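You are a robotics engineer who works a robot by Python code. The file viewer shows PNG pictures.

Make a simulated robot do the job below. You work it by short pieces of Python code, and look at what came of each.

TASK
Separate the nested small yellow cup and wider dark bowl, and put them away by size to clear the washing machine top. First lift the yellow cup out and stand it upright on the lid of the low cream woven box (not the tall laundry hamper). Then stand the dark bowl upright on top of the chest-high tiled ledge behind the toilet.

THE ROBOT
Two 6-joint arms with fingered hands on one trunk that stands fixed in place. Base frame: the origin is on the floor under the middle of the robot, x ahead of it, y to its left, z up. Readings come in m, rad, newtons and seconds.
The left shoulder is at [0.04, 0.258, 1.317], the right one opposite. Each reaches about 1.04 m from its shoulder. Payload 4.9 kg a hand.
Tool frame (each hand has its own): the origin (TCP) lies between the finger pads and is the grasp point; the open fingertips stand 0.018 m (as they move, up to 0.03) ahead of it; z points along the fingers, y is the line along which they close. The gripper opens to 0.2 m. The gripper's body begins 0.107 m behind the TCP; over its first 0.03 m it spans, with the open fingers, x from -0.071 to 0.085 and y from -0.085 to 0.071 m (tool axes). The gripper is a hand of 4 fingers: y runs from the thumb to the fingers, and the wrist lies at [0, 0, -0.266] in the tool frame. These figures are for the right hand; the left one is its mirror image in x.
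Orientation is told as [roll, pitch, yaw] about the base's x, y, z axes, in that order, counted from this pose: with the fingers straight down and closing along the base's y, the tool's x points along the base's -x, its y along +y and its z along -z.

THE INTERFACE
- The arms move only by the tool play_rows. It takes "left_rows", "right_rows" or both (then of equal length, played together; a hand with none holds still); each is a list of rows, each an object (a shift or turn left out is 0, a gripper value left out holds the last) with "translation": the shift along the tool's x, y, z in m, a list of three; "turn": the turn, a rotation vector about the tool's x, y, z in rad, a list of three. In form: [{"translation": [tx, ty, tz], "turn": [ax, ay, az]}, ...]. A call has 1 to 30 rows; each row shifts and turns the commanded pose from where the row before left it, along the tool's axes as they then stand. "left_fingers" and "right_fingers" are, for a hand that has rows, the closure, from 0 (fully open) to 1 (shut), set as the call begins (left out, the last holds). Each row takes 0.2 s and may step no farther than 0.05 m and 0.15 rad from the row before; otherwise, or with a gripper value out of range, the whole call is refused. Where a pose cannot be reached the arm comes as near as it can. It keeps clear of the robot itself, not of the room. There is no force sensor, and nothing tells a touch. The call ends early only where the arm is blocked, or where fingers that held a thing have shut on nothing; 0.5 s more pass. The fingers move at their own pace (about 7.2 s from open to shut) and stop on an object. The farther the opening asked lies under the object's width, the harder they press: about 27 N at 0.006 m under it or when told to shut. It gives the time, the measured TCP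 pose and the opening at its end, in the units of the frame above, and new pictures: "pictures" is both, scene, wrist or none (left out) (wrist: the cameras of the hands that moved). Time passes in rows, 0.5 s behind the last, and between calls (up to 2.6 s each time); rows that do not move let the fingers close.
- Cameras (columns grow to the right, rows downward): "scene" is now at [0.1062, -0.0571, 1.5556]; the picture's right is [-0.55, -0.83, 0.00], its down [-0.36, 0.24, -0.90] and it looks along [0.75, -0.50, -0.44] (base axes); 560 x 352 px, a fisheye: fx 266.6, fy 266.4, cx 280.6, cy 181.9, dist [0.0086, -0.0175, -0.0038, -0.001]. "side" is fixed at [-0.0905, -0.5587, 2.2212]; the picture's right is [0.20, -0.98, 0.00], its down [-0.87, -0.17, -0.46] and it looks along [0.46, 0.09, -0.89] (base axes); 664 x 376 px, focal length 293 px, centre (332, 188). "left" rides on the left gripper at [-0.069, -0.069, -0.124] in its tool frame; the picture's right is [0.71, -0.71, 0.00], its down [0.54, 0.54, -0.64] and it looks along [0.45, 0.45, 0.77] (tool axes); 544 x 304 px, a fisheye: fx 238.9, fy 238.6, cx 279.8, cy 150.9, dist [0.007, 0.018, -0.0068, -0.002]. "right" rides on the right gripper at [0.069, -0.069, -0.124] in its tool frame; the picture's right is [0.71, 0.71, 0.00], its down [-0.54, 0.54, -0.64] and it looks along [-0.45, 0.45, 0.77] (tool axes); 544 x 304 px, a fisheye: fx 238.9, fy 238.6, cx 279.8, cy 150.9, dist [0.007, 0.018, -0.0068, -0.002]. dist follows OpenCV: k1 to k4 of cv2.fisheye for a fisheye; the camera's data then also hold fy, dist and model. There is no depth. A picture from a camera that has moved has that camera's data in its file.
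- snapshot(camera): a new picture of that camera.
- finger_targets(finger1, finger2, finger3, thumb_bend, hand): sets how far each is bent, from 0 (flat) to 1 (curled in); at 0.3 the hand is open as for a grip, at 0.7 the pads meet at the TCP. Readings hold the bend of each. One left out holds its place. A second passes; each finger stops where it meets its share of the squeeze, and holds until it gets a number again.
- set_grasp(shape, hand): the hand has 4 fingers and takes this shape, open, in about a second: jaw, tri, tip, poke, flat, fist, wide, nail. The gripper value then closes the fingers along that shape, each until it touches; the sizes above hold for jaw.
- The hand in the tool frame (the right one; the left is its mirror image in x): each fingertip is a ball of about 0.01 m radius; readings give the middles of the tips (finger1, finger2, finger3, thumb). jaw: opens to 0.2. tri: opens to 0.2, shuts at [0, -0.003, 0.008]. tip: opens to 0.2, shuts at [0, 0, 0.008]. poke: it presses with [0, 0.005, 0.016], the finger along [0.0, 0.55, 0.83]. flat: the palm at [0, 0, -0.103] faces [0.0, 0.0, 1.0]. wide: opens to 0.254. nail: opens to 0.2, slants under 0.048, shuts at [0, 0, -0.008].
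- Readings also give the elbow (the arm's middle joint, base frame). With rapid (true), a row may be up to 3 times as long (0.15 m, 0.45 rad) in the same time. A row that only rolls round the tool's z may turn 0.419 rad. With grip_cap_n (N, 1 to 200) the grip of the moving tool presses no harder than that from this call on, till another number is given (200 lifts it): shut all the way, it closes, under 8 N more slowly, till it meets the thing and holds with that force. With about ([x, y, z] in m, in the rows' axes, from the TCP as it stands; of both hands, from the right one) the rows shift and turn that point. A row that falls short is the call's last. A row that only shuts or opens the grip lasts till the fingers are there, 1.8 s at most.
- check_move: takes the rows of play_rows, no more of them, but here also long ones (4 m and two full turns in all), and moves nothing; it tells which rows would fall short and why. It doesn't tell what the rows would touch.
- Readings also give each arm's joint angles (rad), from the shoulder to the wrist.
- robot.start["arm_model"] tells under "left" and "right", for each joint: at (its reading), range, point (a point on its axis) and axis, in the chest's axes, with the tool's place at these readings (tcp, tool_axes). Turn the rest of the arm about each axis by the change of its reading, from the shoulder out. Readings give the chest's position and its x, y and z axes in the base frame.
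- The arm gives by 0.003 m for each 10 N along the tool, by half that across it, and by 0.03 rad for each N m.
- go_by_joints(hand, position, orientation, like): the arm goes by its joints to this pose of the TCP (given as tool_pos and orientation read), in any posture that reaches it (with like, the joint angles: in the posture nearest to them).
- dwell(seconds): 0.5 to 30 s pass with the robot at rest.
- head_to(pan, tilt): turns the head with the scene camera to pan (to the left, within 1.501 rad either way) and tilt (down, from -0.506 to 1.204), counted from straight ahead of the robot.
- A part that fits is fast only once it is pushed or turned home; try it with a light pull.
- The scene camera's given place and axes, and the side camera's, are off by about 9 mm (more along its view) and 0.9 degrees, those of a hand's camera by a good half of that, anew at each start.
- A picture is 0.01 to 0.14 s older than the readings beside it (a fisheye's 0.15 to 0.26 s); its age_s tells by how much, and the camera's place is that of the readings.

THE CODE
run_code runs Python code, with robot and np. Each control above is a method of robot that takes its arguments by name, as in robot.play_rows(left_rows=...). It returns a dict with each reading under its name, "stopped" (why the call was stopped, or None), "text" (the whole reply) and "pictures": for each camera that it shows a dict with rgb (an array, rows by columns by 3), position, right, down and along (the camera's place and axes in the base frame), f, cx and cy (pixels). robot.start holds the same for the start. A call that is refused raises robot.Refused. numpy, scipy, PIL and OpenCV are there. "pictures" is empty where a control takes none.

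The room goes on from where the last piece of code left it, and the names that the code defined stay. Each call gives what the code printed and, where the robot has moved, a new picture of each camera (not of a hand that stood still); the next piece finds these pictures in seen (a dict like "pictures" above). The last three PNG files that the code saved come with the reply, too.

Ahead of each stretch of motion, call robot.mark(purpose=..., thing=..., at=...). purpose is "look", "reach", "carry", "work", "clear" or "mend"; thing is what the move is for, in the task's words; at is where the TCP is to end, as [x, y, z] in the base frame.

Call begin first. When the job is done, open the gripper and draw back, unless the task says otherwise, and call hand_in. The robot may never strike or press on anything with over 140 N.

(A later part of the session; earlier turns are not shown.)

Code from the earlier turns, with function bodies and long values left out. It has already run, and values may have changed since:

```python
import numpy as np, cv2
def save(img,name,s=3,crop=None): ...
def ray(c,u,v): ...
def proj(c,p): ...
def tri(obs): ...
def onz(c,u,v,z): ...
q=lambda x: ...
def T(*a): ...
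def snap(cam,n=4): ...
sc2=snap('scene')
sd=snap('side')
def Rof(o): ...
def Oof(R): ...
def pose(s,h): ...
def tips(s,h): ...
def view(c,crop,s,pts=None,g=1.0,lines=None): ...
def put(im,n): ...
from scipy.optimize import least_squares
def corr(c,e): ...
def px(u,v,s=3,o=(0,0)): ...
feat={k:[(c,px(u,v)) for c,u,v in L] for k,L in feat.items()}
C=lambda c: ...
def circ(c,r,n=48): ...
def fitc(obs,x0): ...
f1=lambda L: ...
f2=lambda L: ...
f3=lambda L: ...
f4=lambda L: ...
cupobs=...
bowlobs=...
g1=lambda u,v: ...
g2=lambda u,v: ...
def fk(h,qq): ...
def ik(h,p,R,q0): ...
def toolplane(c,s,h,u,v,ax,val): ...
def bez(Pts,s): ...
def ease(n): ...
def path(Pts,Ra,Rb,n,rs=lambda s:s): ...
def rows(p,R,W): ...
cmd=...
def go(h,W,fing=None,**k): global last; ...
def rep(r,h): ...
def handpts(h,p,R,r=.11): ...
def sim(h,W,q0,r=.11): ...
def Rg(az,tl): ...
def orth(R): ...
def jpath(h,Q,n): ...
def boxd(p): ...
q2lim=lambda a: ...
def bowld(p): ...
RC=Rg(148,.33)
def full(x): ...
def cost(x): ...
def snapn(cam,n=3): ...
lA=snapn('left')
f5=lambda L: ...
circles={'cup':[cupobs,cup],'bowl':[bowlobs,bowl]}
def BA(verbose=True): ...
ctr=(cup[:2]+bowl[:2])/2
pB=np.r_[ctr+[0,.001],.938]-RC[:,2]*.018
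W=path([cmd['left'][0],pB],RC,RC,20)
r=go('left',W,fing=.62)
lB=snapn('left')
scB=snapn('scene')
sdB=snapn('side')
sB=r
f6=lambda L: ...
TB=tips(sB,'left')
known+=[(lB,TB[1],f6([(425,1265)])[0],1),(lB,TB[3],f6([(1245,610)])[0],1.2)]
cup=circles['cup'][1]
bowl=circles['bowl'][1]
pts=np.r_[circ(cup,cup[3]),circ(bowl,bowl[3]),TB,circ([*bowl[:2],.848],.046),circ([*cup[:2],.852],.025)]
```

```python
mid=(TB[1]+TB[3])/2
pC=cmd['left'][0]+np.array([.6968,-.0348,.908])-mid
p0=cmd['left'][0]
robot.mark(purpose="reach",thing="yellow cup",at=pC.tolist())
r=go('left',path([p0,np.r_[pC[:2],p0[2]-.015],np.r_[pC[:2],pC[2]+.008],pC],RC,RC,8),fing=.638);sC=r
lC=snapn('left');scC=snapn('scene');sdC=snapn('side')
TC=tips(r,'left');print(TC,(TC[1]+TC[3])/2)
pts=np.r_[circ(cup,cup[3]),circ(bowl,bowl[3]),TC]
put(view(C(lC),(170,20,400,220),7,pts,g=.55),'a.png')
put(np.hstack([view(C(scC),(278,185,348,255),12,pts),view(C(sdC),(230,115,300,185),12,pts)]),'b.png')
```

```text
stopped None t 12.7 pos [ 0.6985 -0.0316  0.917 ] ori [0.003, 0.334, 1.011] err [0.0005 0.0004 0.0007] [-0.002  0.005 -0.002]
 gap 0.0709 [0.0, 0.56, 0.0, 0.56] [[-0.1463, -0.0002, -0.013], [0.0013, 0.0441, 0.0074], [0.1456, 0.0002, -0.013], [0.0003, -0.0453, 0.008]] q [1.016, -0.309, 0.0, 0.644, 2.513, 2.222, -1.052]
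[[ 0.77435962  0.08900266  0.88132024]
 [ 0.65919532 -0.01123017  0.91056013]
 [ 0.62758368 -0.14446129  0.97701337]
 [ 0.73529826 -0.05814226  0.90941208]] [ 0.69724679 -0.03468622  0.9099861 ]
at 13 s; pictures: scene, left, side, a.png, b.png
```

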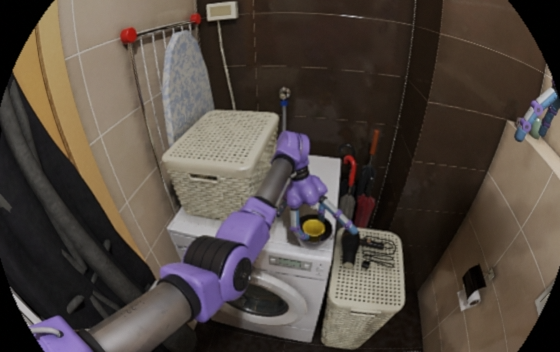

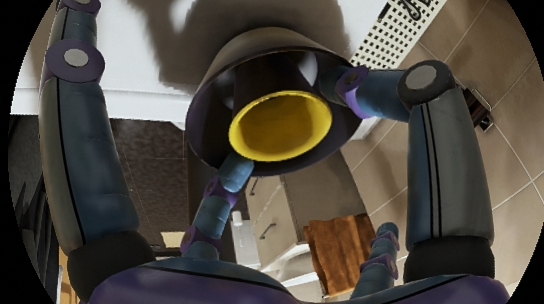

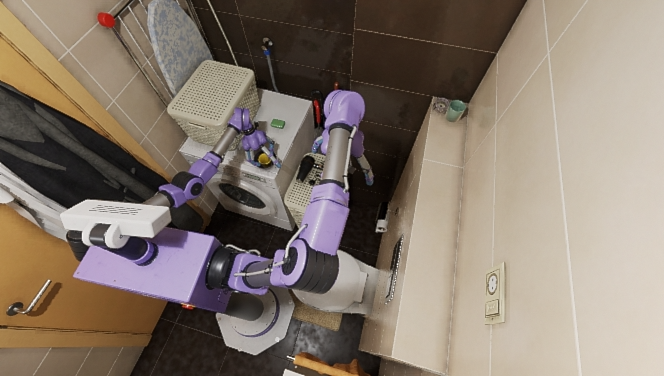

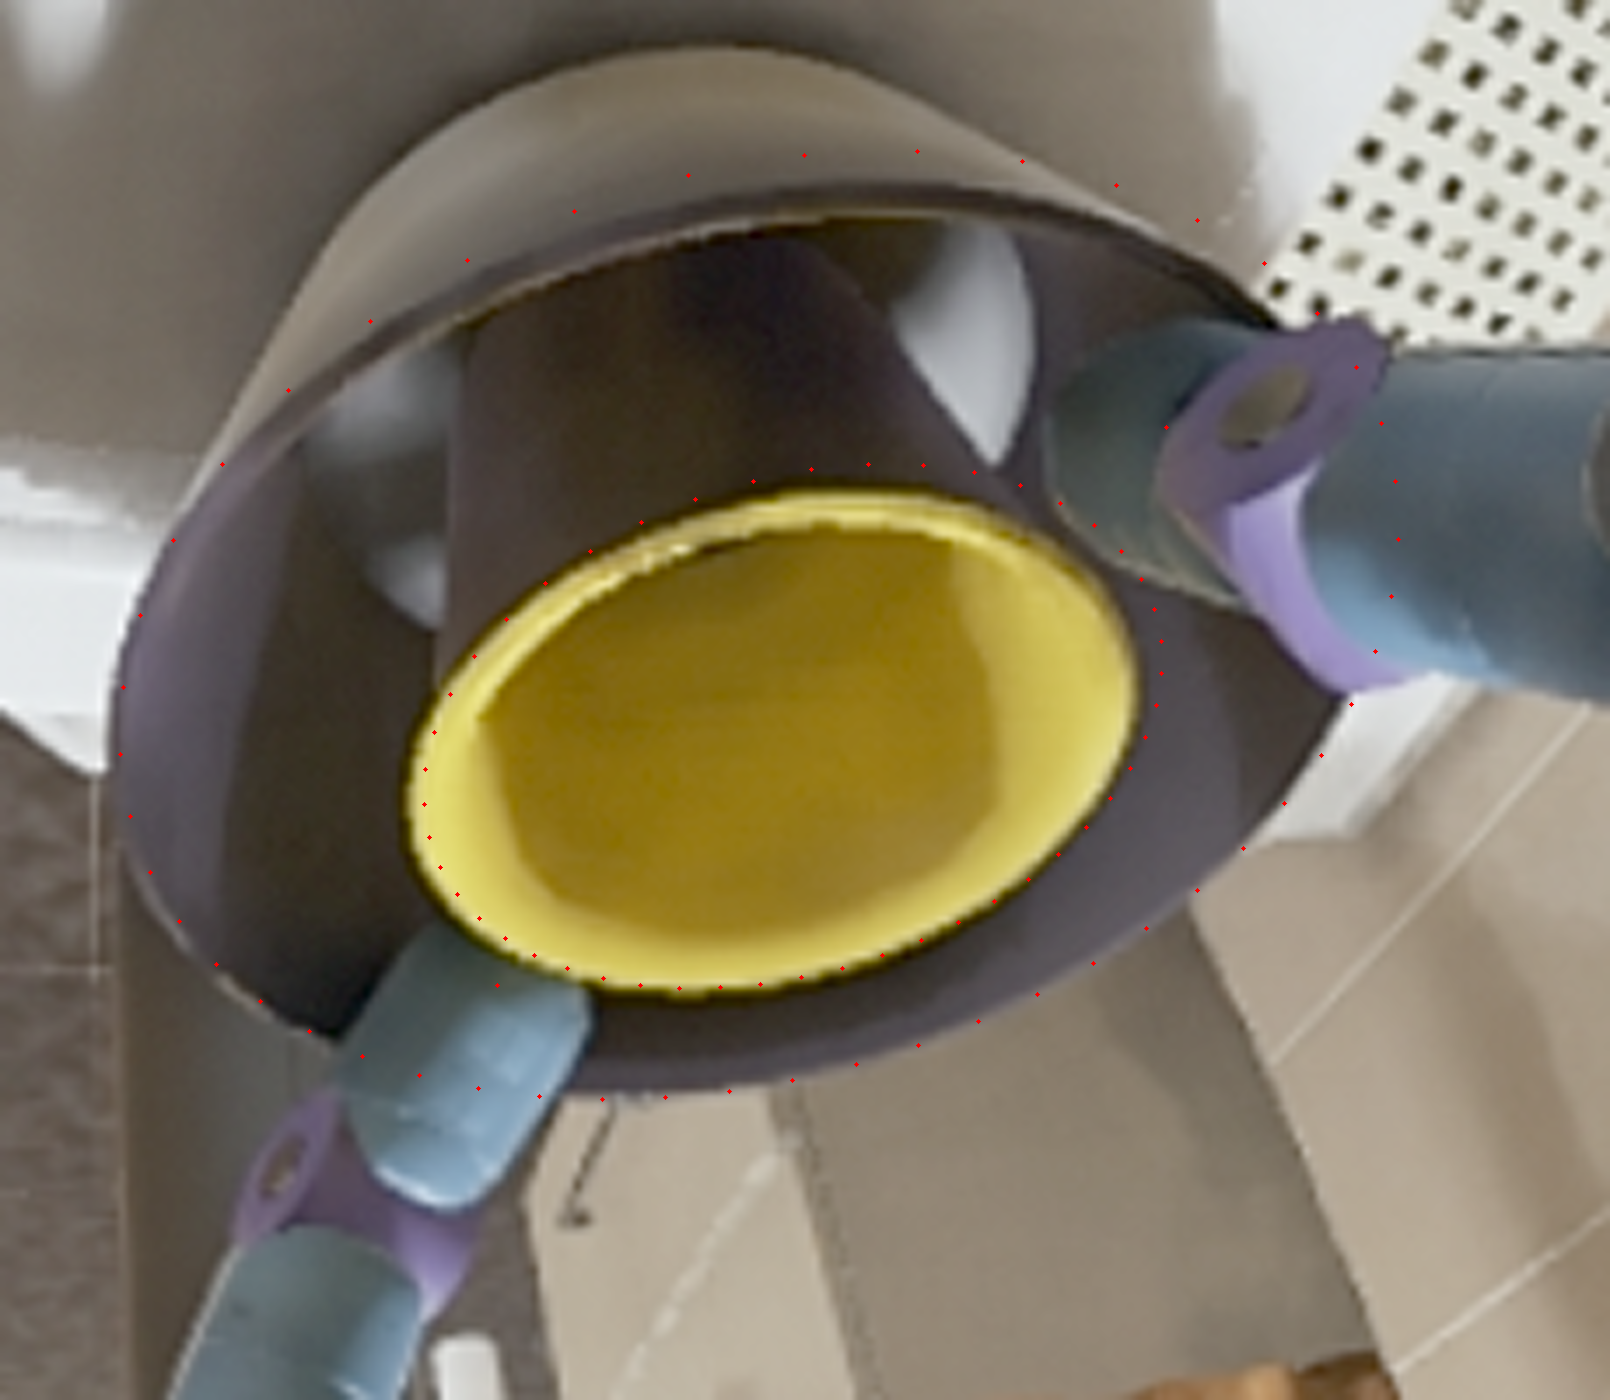

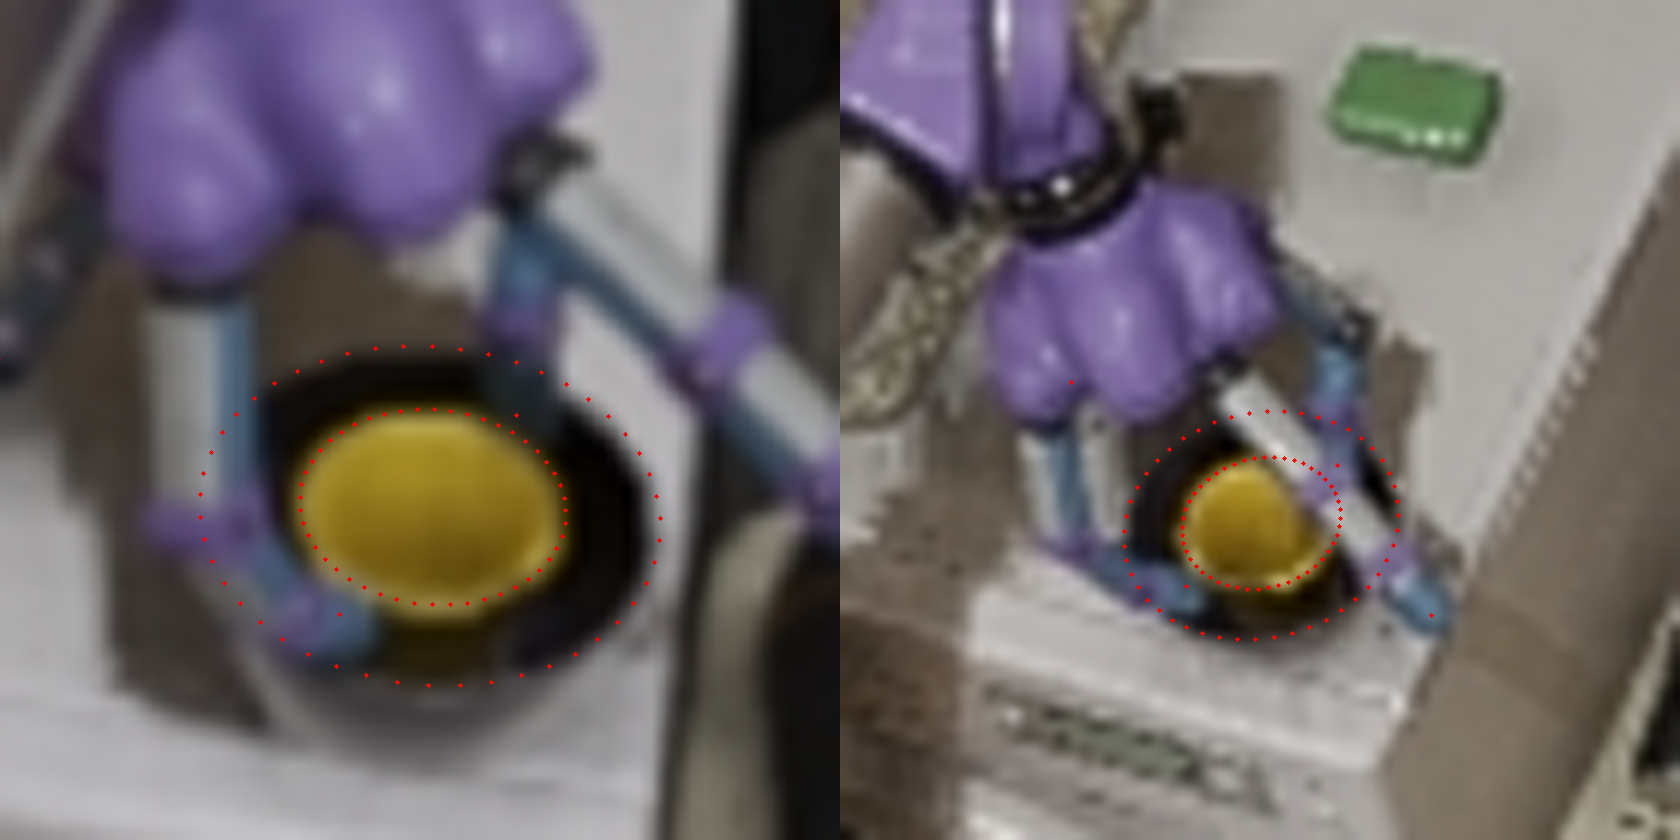

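```python
r=go('left',[cmd['left']]*2,fing=1.0,grip_cap_n=14);sD=r
lD=snapn('left');scD=snapn('scene');sdD=snapn('side')
TD=tips(r,'left');print(TD,(TD[1]+TD[3])/2)
pts=np.r_[circ(cup,cup[3]),circ(bowl,bowl[3]),TD]
put(view(C(lD),(170,20,400,220),7,pts,g=.55),'a.png')
```

```text
stopped None t 14.2 pos [ 0.6987 -0.0328  0.9161] ori [0.001, 0.334, 1.011] err [ 0.0007 -0.0008 -0.0002] [-0.003  0.003 -0.002]
 gap 0.0612 [0.18, 0.59, 0.18, 0.58] [[-0.128, -0.0004, 0.0001], [0.0004, 0.0393, 0.0069], [0.1283, 0.0006, -0.0012], [0.0004, -0.038, 0.0064]] q [1.012, -0.309, 0.0, 0.648, 2.515, 2.22, -1.051]
[[ 0.76323502  0.06942847  0.8740436 ]
 [ 0.66399782 -0.01415353  0.90974956]
 [ 0.63403746 -0.13485739  0.95929415]
 [ 0.72957298 -0.05508371  0.91014891]] [ 0.6967854  -0.03461862  0.90994924]
at 14 s; pictures: scene, left, side, a.png
```

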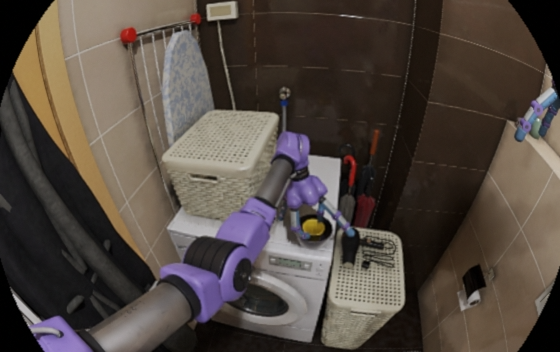

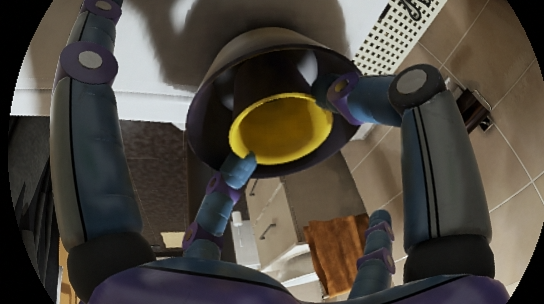

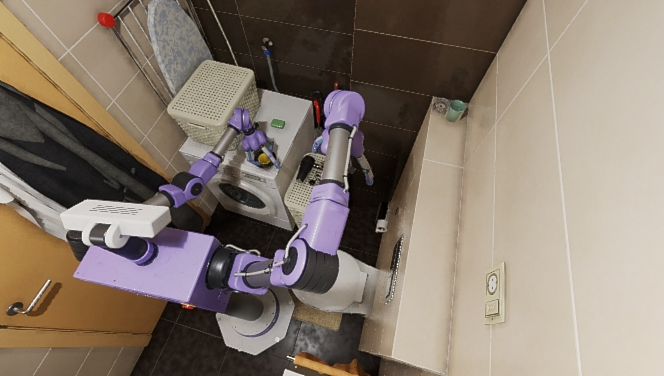

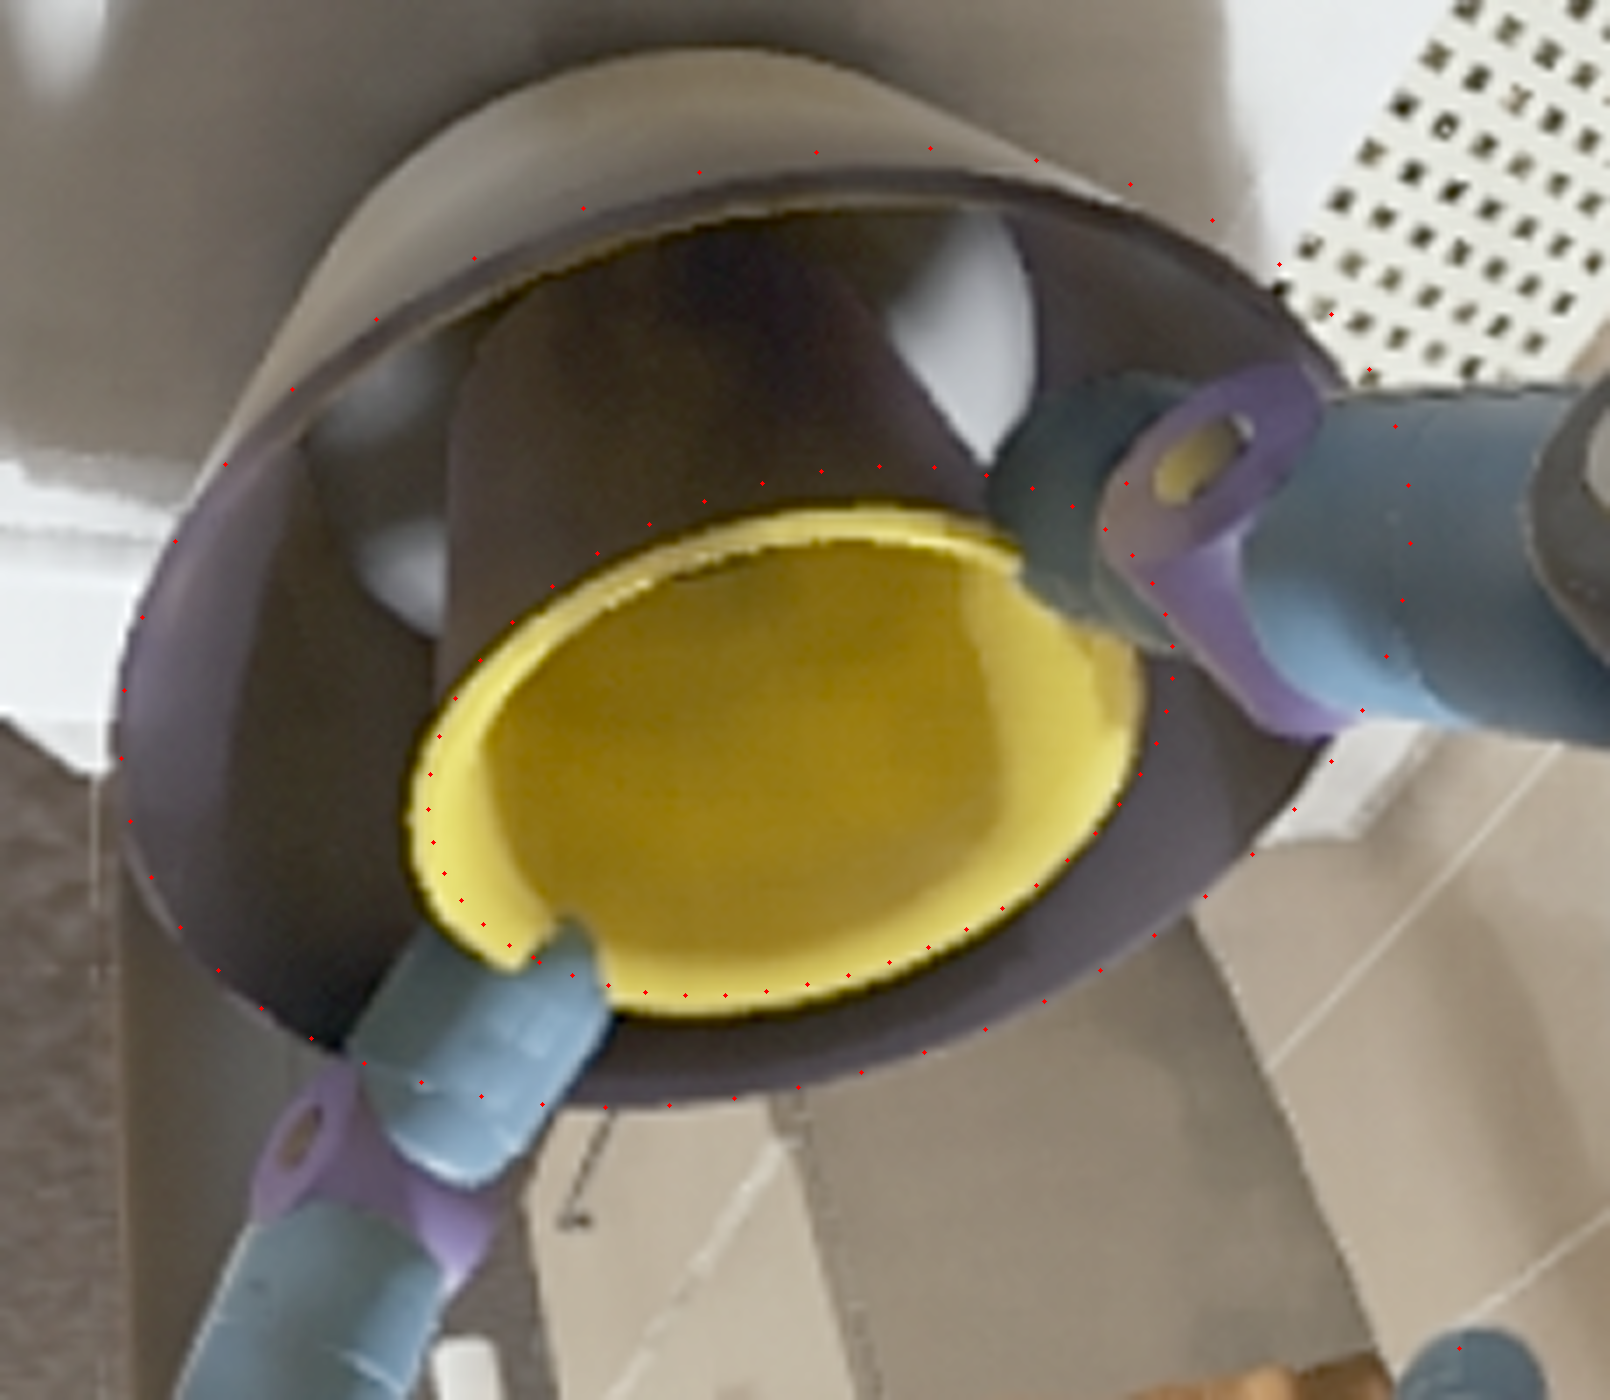

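```python
robot.mark(purpose="carry",thing="yellow cup",at=[.82,.27,1.17])
p0=cmd['left'][0]
r=go('left',path([p0,p0+[0,0,.075]],RC,RC,9),grip_cap_n=8);sE=r
lE=snapn('left');scE=snapn('scene');sdE=snapn('side')
TE=tips(r,'left');print(TE,(TE[1]+TE[3])/2)
pts=np.r_[circ(cup+[0,0,.075,0],cup[3]),circ(bowl,bowl[3]),TE]
put(view(C(lE),(170,0,400,200),7,pts,g=.55),'a.png')
put(np.hstack([view(C(scE),(278,185,348,255),12,pts),view(C(sdE),(230,115,300,185),12,pts)]),'b.png')
```

```text
stopped None t 16.4 pos [ 0.6979 -0.0319  0.9931] ori [0.001, 0.334, 1.011] err [-0.0001  0.0001  0.0018] [-0.003  0.003 -0.002]
 gap 0.0608 [0.26, 0.58, 0.26, 0.58] [[-0.1154, -0.0002, 0.0067], [0.0002, 0.0394, 0.008], [0.1151, 0.001, 0.0057], [0.0006, -0.0379, 0.0082]] q [1.054, -0.321, 0.0, 0.763, 2.34, 2.492, -1.194]
[[ 0.75479004  0.05851808  0.94893911]
 [ 0.66302102 -0.01334528  0.98564488]
 [ 0.63831362 -0.12509085  1.02544855]
 [ 0.72827306 -0.05478975  0.98551404]] [ 0.69564704 -0.03406751  0.98557946]
at 16 s; pictures: scene, left, side, a.png, b.png
```

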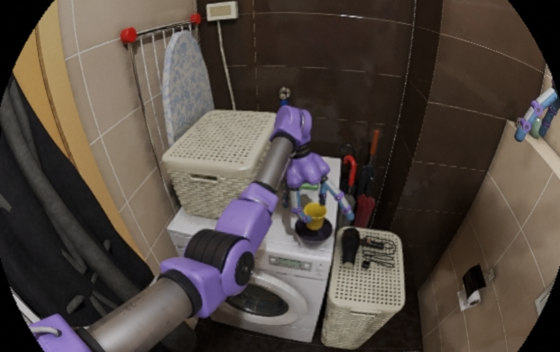

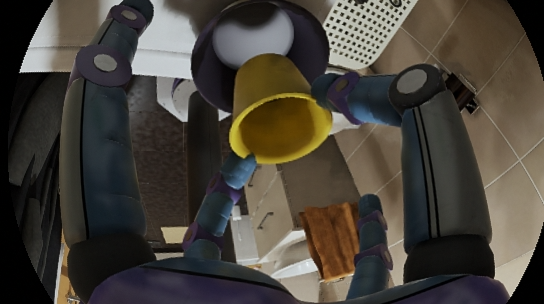

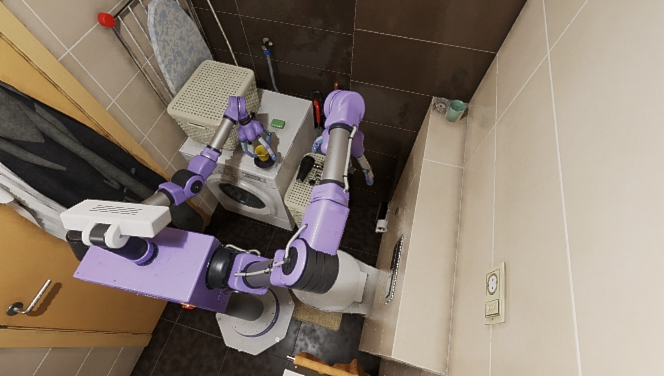

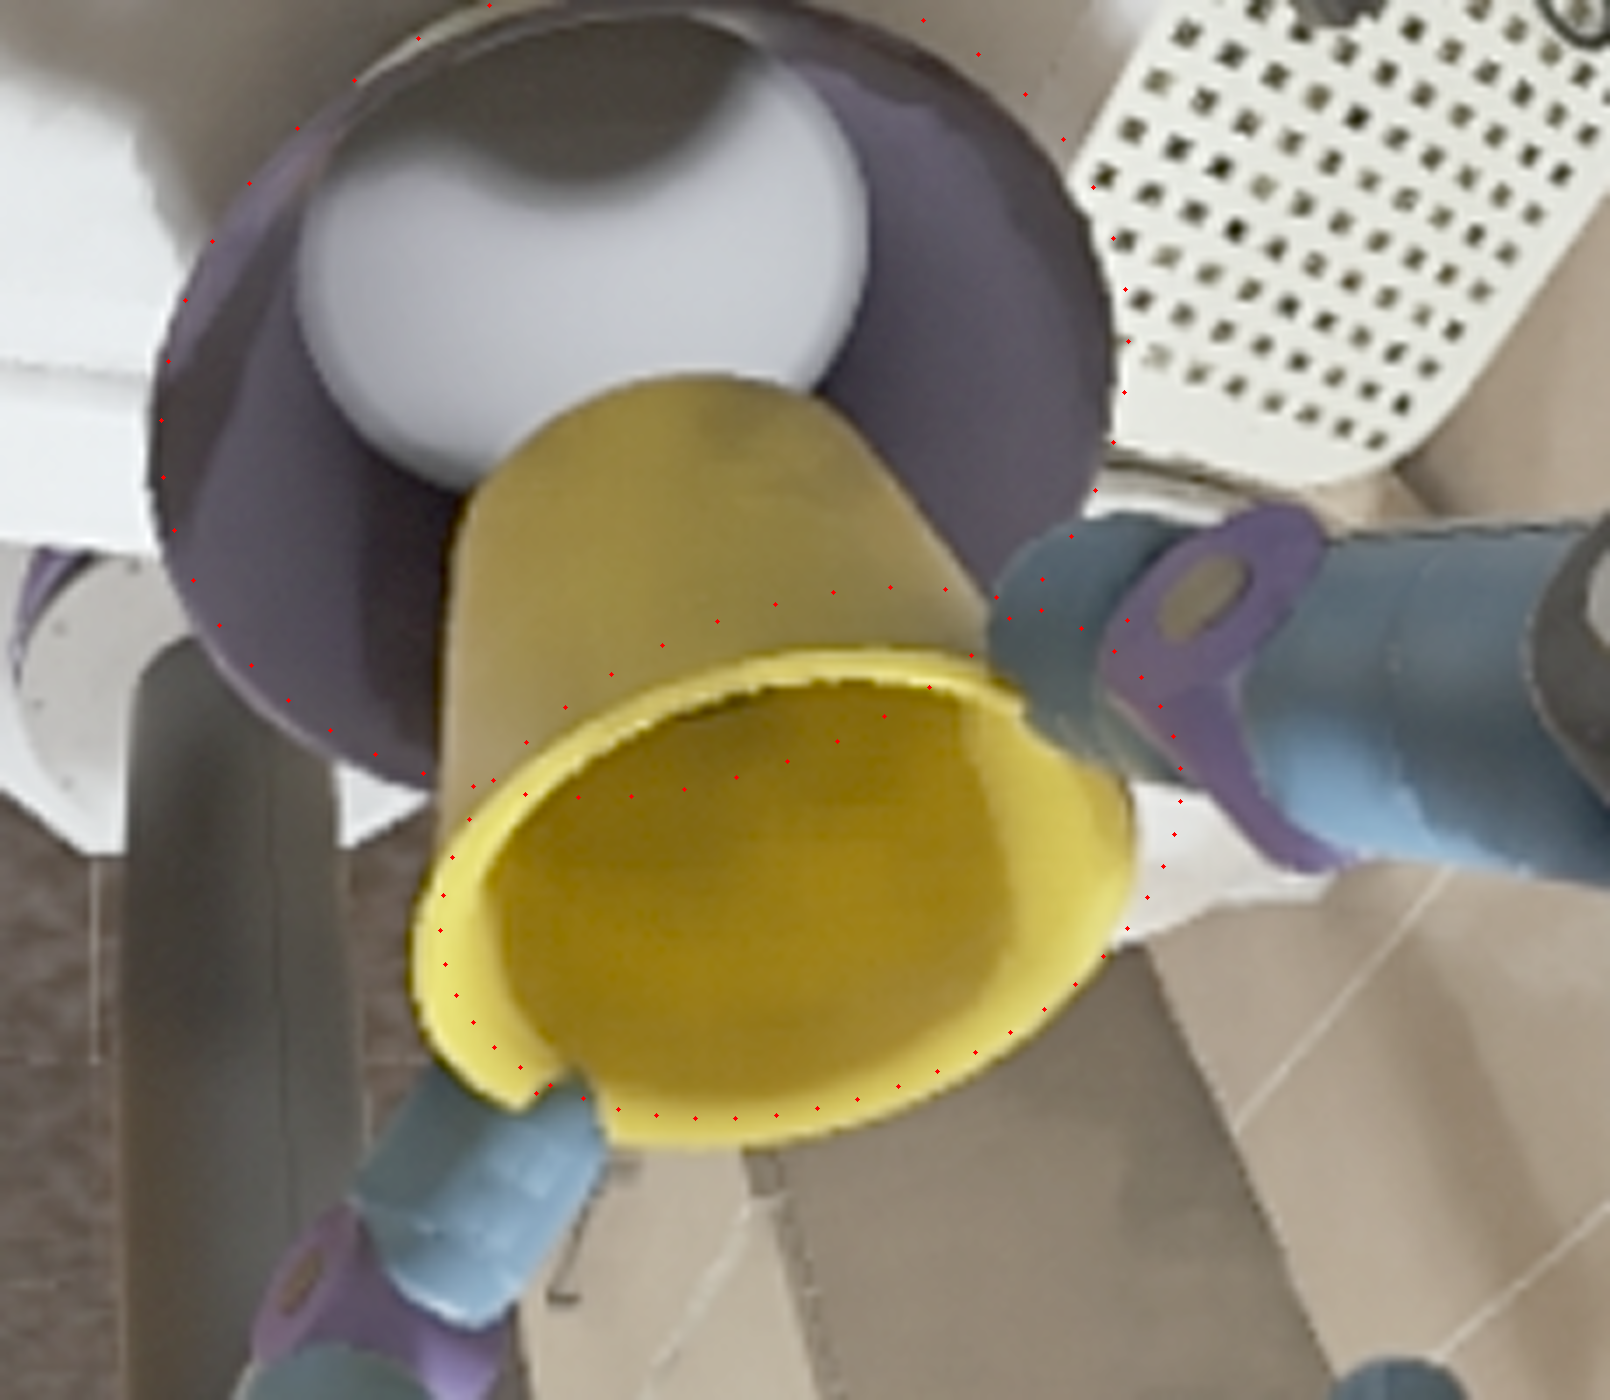

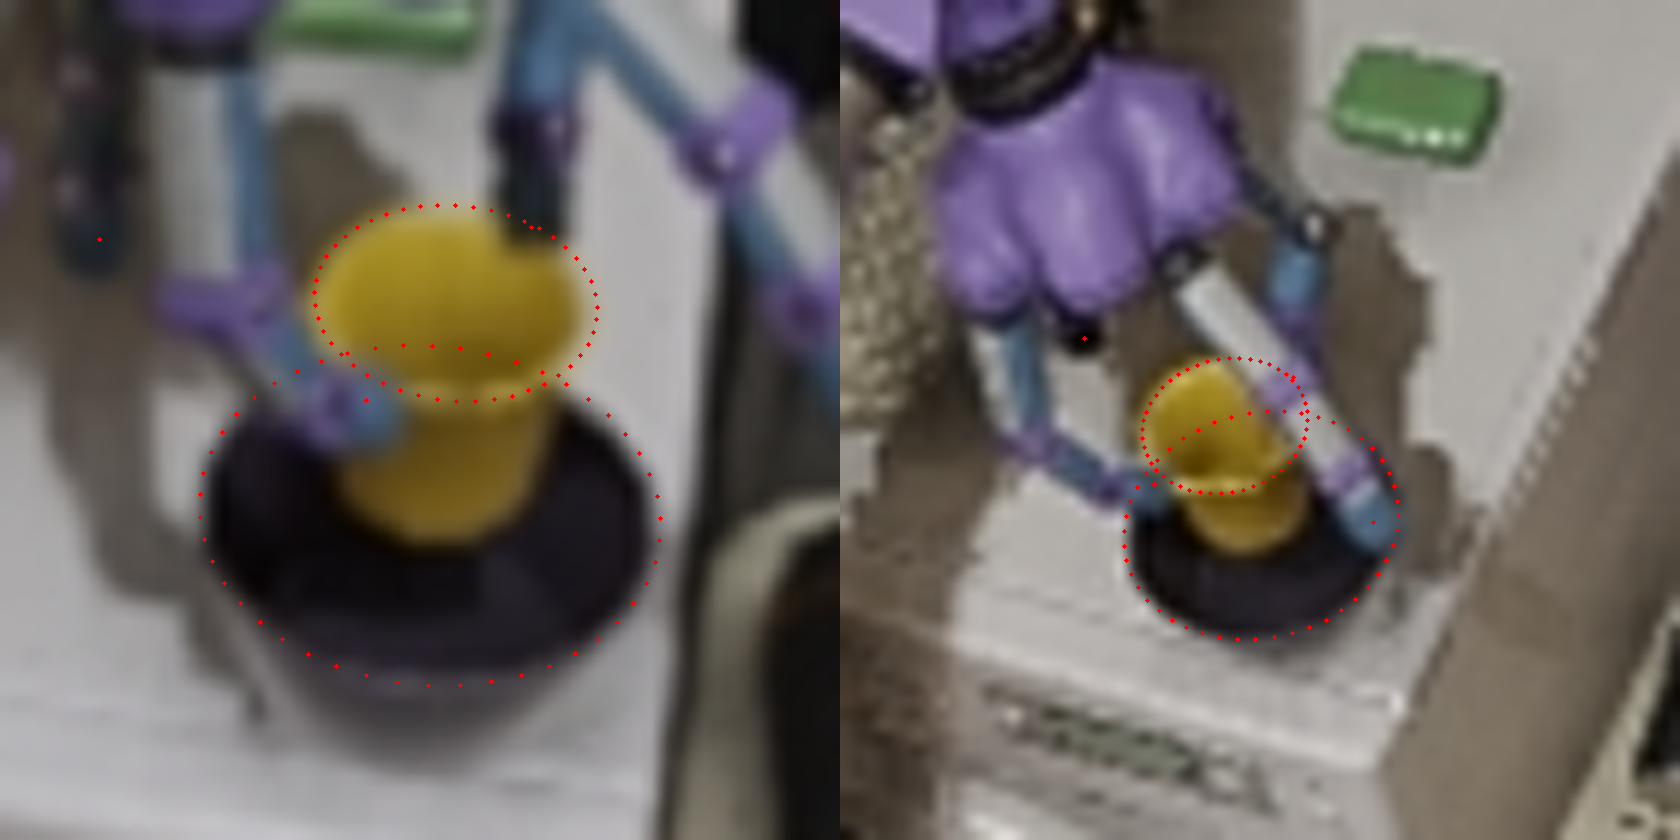

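```python
for a,b in[((112,389),(1107,479)),((605,437),(1415,556)),((565,434),(1393,551)),((526,430),(1371,545)),((489,428),(1349,540)),((452,424),(1325,534))]:
    print(tri([(C(sc2),*g1(*a)),(C(sd),*g2(*b))]))
qE=np.array(sE['left_joint angles'])
p0=cmd['left'][0]
RP=Rg(215,.33)
pF=np.array([.825,.27,1.195])
W=path([p0,[.715,-.03,1.15],[.76,-.01,1.25],[.81,.20,1.24],pF],RC,RP,22)
sim('left',W,qE,.115)
rr=rows(*cmd['left'],W);print(max(np.linalg.norm(x['translation']) for x in rr),max(np.linalg.norm(x['turn']) for x in rr))
print(robot.check_move(left_rows=rr)['text'])
```

```text
(array([0.7829, 0.4382, 1.1061]), [[0.2, 0.1], [-0.1, -0.1]])
(array([0.7592, 0.1922, 1.1043]), [[0.1, 0.1], [-0.0, -0.0]])
(array([0.7614, 0.2102, 1.1033]), [[0.1, 0.1], [-0.1, -0.1]])
(array([0.7641, 0.2283, 1.1028]), [[0.2, 0.1], [-0.1, -0.1]])
(array([0.7657, 0.2457, 1.1022]), [[0.1, 0.1], [-0.1, -0.1]])
(array([0.7661, 0.263 , 1.1037]), [[-0.0, -0.0], [0.0, 0.0]])
[ 0.699 -0.032  1.004] [ 1.06 -0.32  0.    0.78  2.32  2.52 -1.19] 0.0 box 0.078 low 0.947
[ 0.702 -0.031  1.02 ] [ 1.08 -0.32  0.    0.8   2.29  2.56 -1.18] 0.0 box 0.081 low 0.964
[ 0.705 -0.03   1.04 ] [ 1.1  -0.32  0.    0.81  2.27  2.61 -1.17] 0.0 box 0.079 low 0.983
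[ 0.708 -0.028  1.062] [ 1.12 -0.32  0.    0.82  2.24  2.66 -1.16] 0.0 box 0.075 low 1.005
[ 0.713 -0.025  1.086] [ 1.16 -0.31  0.    0.82  2.22  2.7  -1.13] 0.0 box 0.07 low 1.029
[ 0.719 -0.02   1.109] [ 1.19 -0.3   0.    0.82  2.21  2.74 -1.1 ] 0.0 box 0.064 low 1.053
[ 0.726 -0.012  1.132] [ 1.23 -0.28  0.    0.81  2.2   2.76 -1.06] 0.0 box 0.054 low 1.076
[ 7.340e-01 -1.000e-03  1.154e+00] [ 1.27 -0.26  0.    0.8   2.21  2.78 -1.02] 0.0 box 0.042 low 1.097
[0.743 0.014 1.173] [ 1.31 -0.24  0.    0.78  2.22  2.78 -0.96] 0.0 box 0.033 low 1.116
[0.752 0.032 1.19 ] [ 1.34 -0.21  0.    0.77  2.24  2.77 -0.91] 0.0 box 0.034 low 1.133
[0.761 0.054 1.203] [ 1.37 -0.17  0.    0.75  2.27  2.76 -0.85] 0.0 box 0.043 low 1.146
[0.771 0.078 1.213] [ 1.39 -0.14  0.    0.73  2.3   2.73 -0.79] 0.0 box 0.053 low 1.156
[0.78  0.104 1.219] [ 1.41 -0.1   0.    0.71  2.33  2.7  -0.72] 0.0 box 0.059 low 1.162
[0.789 0.131 1.223] [ 1.42 -0.06  0.    0.7   2.36  2.66 -0.66] 0.0 box 0.063 low 1.166
[0.797 0.158 1.223] [ 1.43 -0.03  0.    0.68  2.4   2.62 -0.6 ] 0.0 box 0.063 low 1.166
[0.804 0.183 1.221] [ 1.44  0.01  0.    0.67  2.43  2.58 -0.54] 0.0 box 0.061 low 1.164
[0.81  0.206 1.218] [ 1.44  0.04  0.    0.65  2.47  2.53 -0.48] 0.0 box 0.058 low 1.161
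[0.815 0.226 1.213] [ 1.43  0.06  0.    0.65  2.49  2.5  -0.43] 0.0 box 0.053 low 1.156
[0.819 0.243 1.208] [ 1.43  0.08  0.    0.64  2.52  2.46 -0.39] 0.0 box 0.048 low 1.151
[0.822 0.255 1.203] [ 1.42  0.1   0.    0.64  2.53  2.44 -0.35] 0.0 box 0.043 low 1.146
[0.824 0.264 1.198] [ 1.41  0.11  0.    0.65  2.54  2.42 -0.31] 0.0 box 0.039 low 1.142
[0.825 0.27  1.195] [ 1.41  0.12  0.    0.65  2.55  2.4  -0.29] 0.0 box 0.035 low 1.138
0.02866560310235463 0.07028523509158234
every row is in reach
left fingertips at the last pose, as now bent (base frame): [[0.763, 0.358, 1.15], [0.795, 0.246, 1.187], [0.889, 0.179, 1.226], [0.858, 0.29, 1.187]]
at 16 s; pictures: scene, side
```

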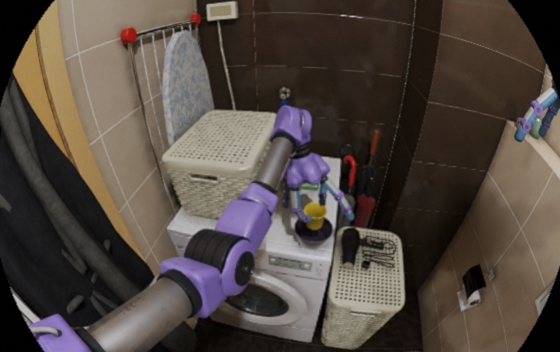

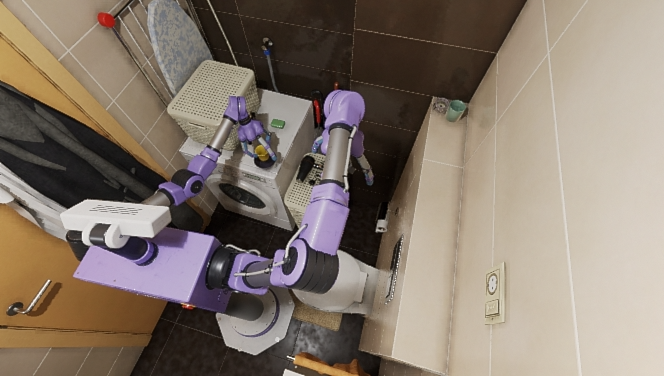

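```python
robot.mark(purpose="carry",thing="yellow cup",at=[.825,.27,1.165])
r=go('left',W);sF=r
lF=snapn('left');scF=snapn('scene');sdF=snapn('side')
TF=tips(r,'left');print(TF,(TF[1]+TF[3])/2)
m=(TF[1]+TF[3])/2
pts=np.r_[circ([m[0],m[1],1.104],.026),TF]
put(view(C(lF),(0,0,544,304),3,pts,g=.8),'a.png')
put(np.hstack([view(C(scF),(155,60,295,200),6,pts),view(C(sdF),(140,10,280,150),6,pts)]),'b.png')
```

```text
stopped None t 21.3 pos [0.8272 0.2692 1.1931] ori [-0.002, 0.329, 2.177] err [ 0.0022 -0.0008 -0.0019] [ 0.002 -0.001 -0.004]
 gap 0.0608 [0.26, 0.58, 0.26, 0.58] [[-0.1154, -0.0002, 0.0067], [0.0002, 0.0394, 0.008], [0.1151, 0.001, 0.0057], [0.0006, -0.0379, 0.0082]] q [1.414, 0.115, 0.0, 0.634, 2.564, 2.386, -0.283]
[[0.76638573 0.35729381 1.14947437]
 [0.79642865 0.24446027 1.18551913]
 [0.88949838 0.1776049  1.22489228]
 [0.86017933 0.28817906 1.18560541]] [0.82830399 0.26631966 1.18556227]
at 21 s; pictures: scene, left, side, a.png, b.png
```

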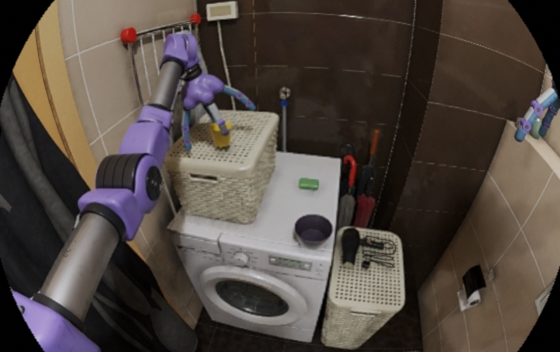

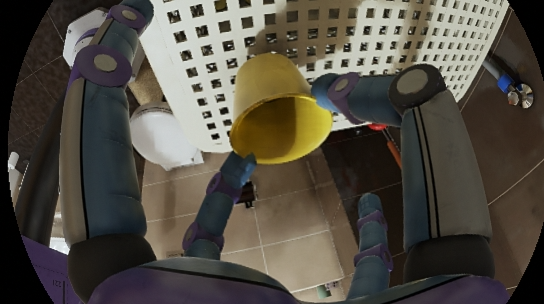

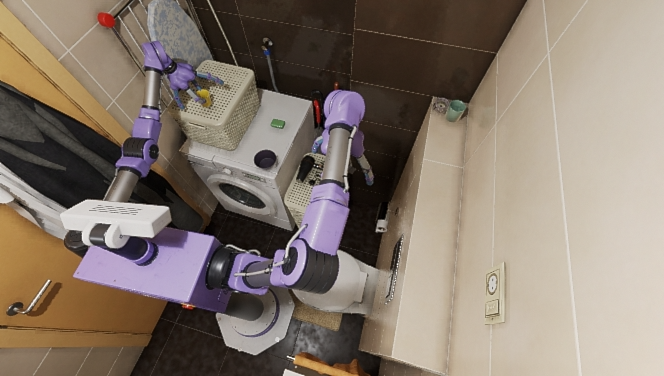

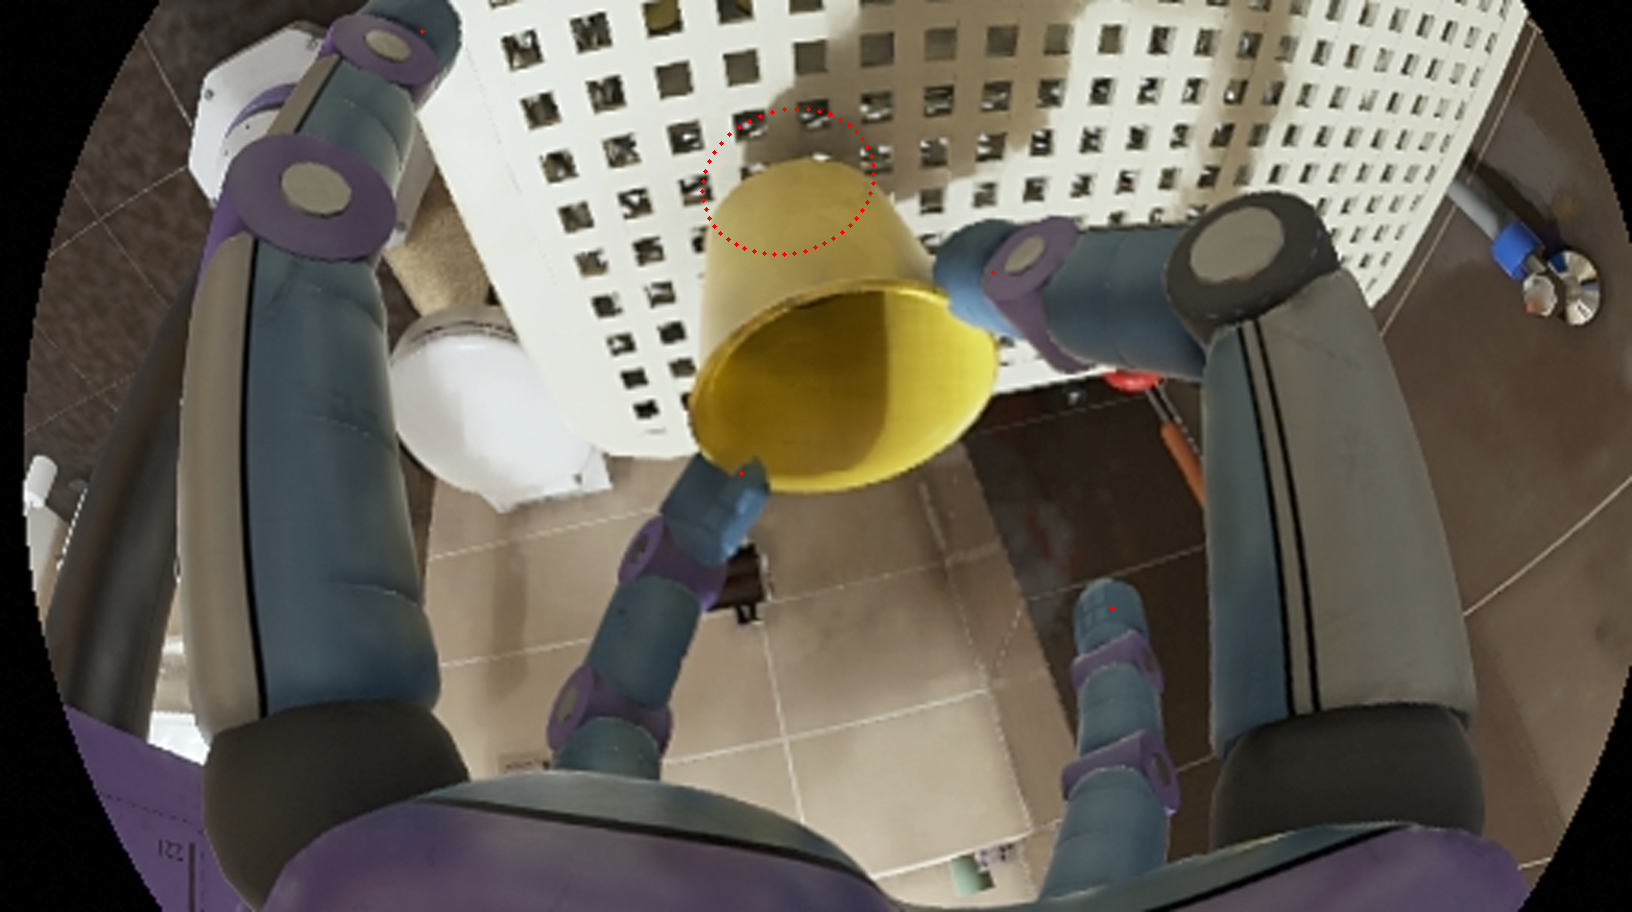

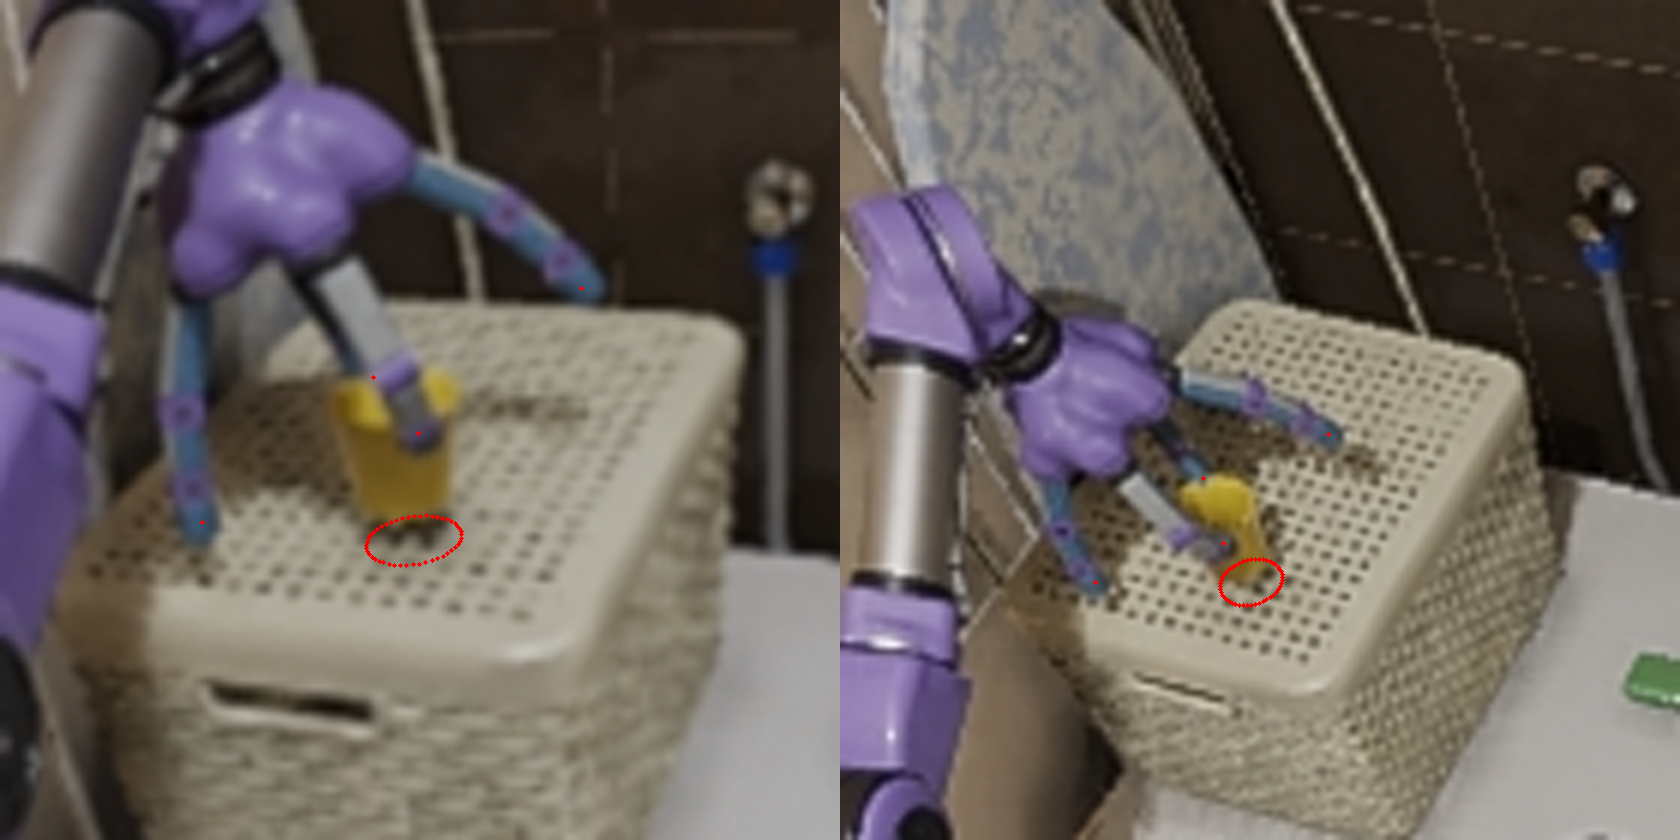

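```python
H=[((605,437),(1415,556),(646,409)),((565,434),(1393,551),(634,378)),((526,430),(1371,545),(621,343)),((489,428),(1349,540),(606,305)),((452,424),(1325,534),(592,263))]
for a,b,c in H: print(tri([(C(sc2),*g1(*a)),(C(sd),*g2(*b)),(C(lF),*px(*c))]))
for z in (1.100,1.105):
    print([onz(C(lF),*px(*c),z)[:2].tolist() for c in[(646,409),(592,263),(521,48),(1001,41),(1037,188)]])
# cup pose in hand: fit tilted rim and base
f7=lambda L:[px(u,v,7,(170,0)) for u,v in L]
rim=f7([(413,960),(440,855),(520,770),(620,705),(740,662),(860,648),(960,660),(1137,840),(1110,945),(1020,1040),(880,1115),(700,1147),(480,1092),(430,1035)])
base=f7([(475,495),(530,435),(610,390),(700,372),(780,385),(825,408)])
cc=C(lE)
def res(x):
    n=np.array([x[3],x[4],1.]);n/=np.linalg.norm(n);r=[]
    for L,c0,rad in[(rim,x[:3],.0352),(base,x[:3]-n*.0595,x[5])]:
        for u,v in L:
            d=ray(cc,u,v);p=cc['position']+d*((c0-cc['position'])@n)/(d@n);r.append(np.linalg.norm(p-c0)-rad)
    return np.array(r)*1000
o=least_squares(res,[.696,-.034,.99,0,0,.025]);print(o.x.round(4),o.fun.std(),sE['left_tool_pos'])
```

```text
(array([0.7566, 0.191 , 1.1065]), [[0.2, -0.1], [-0.2, 0.1], [0.3, -0.1]])
(array([0.7583, 0.2085, 1.1062]), [[0.3, -0.1], [-0.2, 0.1], [0.1, -0.3]])
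(array([0.7604, 0.2263, 1.1061]), [[0.4, -0.1], [-0.3, 0.1], [0.3, -0.3]])
(array([0.762 , 0.2436, 1.1055]), [[0.3, -0.1], [-0.2, 0.1], [0.4, -0.2]])
(array([0.7639, 0.2615, 1.1058]), [[0.1, -0.2], [-0.0, 0.1], [0.0, -0.3]])
[[0.754, 0.1839], [0.7621, 0.2573], [0.7699, 0.3316], [0.8981, 0.2979], [0.9112, 0.2405]]
[[0.7557, 0.1893], [0.7636, 0.2607], [0.7712, 0.3331], [0.896, 0.3003], [0.9087, 0.2444]]
[ 0.6905 -0.0329  0.9888 -0.0105  0.0218  0.0261] 0.17700194374896006 [0.6979, -0.0319, 0.9931]
at 21 s; pictures: none, as the robot has not moved
```

```python
p0=cmd['left'][0]
r=go('left',path([p0,p0-[0,0,.021],p0-[0,0,.026]],RP,RP,6));sG=r
lG=snapn('left');scG=snapn('scene');sdG=snapn('side')
TG=tips(r,'left');m=(TG[1]+TG[3])/2;print(TG)
pts=np.r_[circ([m[0]-.003,m[1]-.004,1.106],.026)]
put(np.hstack([view(C(lF),(200,20,360,180),5,pts,g=.8),view(C(lG),(200,20,360,180),5,pts,g=.8)]),'a.png')
put(np.hstack([view(C(scG),(180,105,250,175),12),view(C(sdG),(165,65,235,135),12)]),'b.png')
```

```text
stopped None t 22.6 pos [0.8255 0.2704 1.1692] ori [-0.004, 0.329, 2.177] err [0.0005 0.0004 0.0002] [ 0.003 -0.003 -0.003]
 gap 0.0608 [0.26, 0.58, 0.26, 0.58] [[-0.1154, -0.0002, 0.0067], [-0.0001, 0.0398, 0.0074], [0.1151, 0.001, 0.0057], [0.0006, -0.0379, 0.0082]] q [1.351, 0.117, 0.0, 0.691, 2.578, 2.377, -0.276]
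[[0.76469666 0.35850156 1.12557478]
 [0.79415388 0.24581155 1.16201398]
 [0.88780812 0.17881088 1.20099042]
 [0.85847866 0.28940841 1.16177719]]
at 23 s; pictures: scene, left, side, a.png, b.png
```

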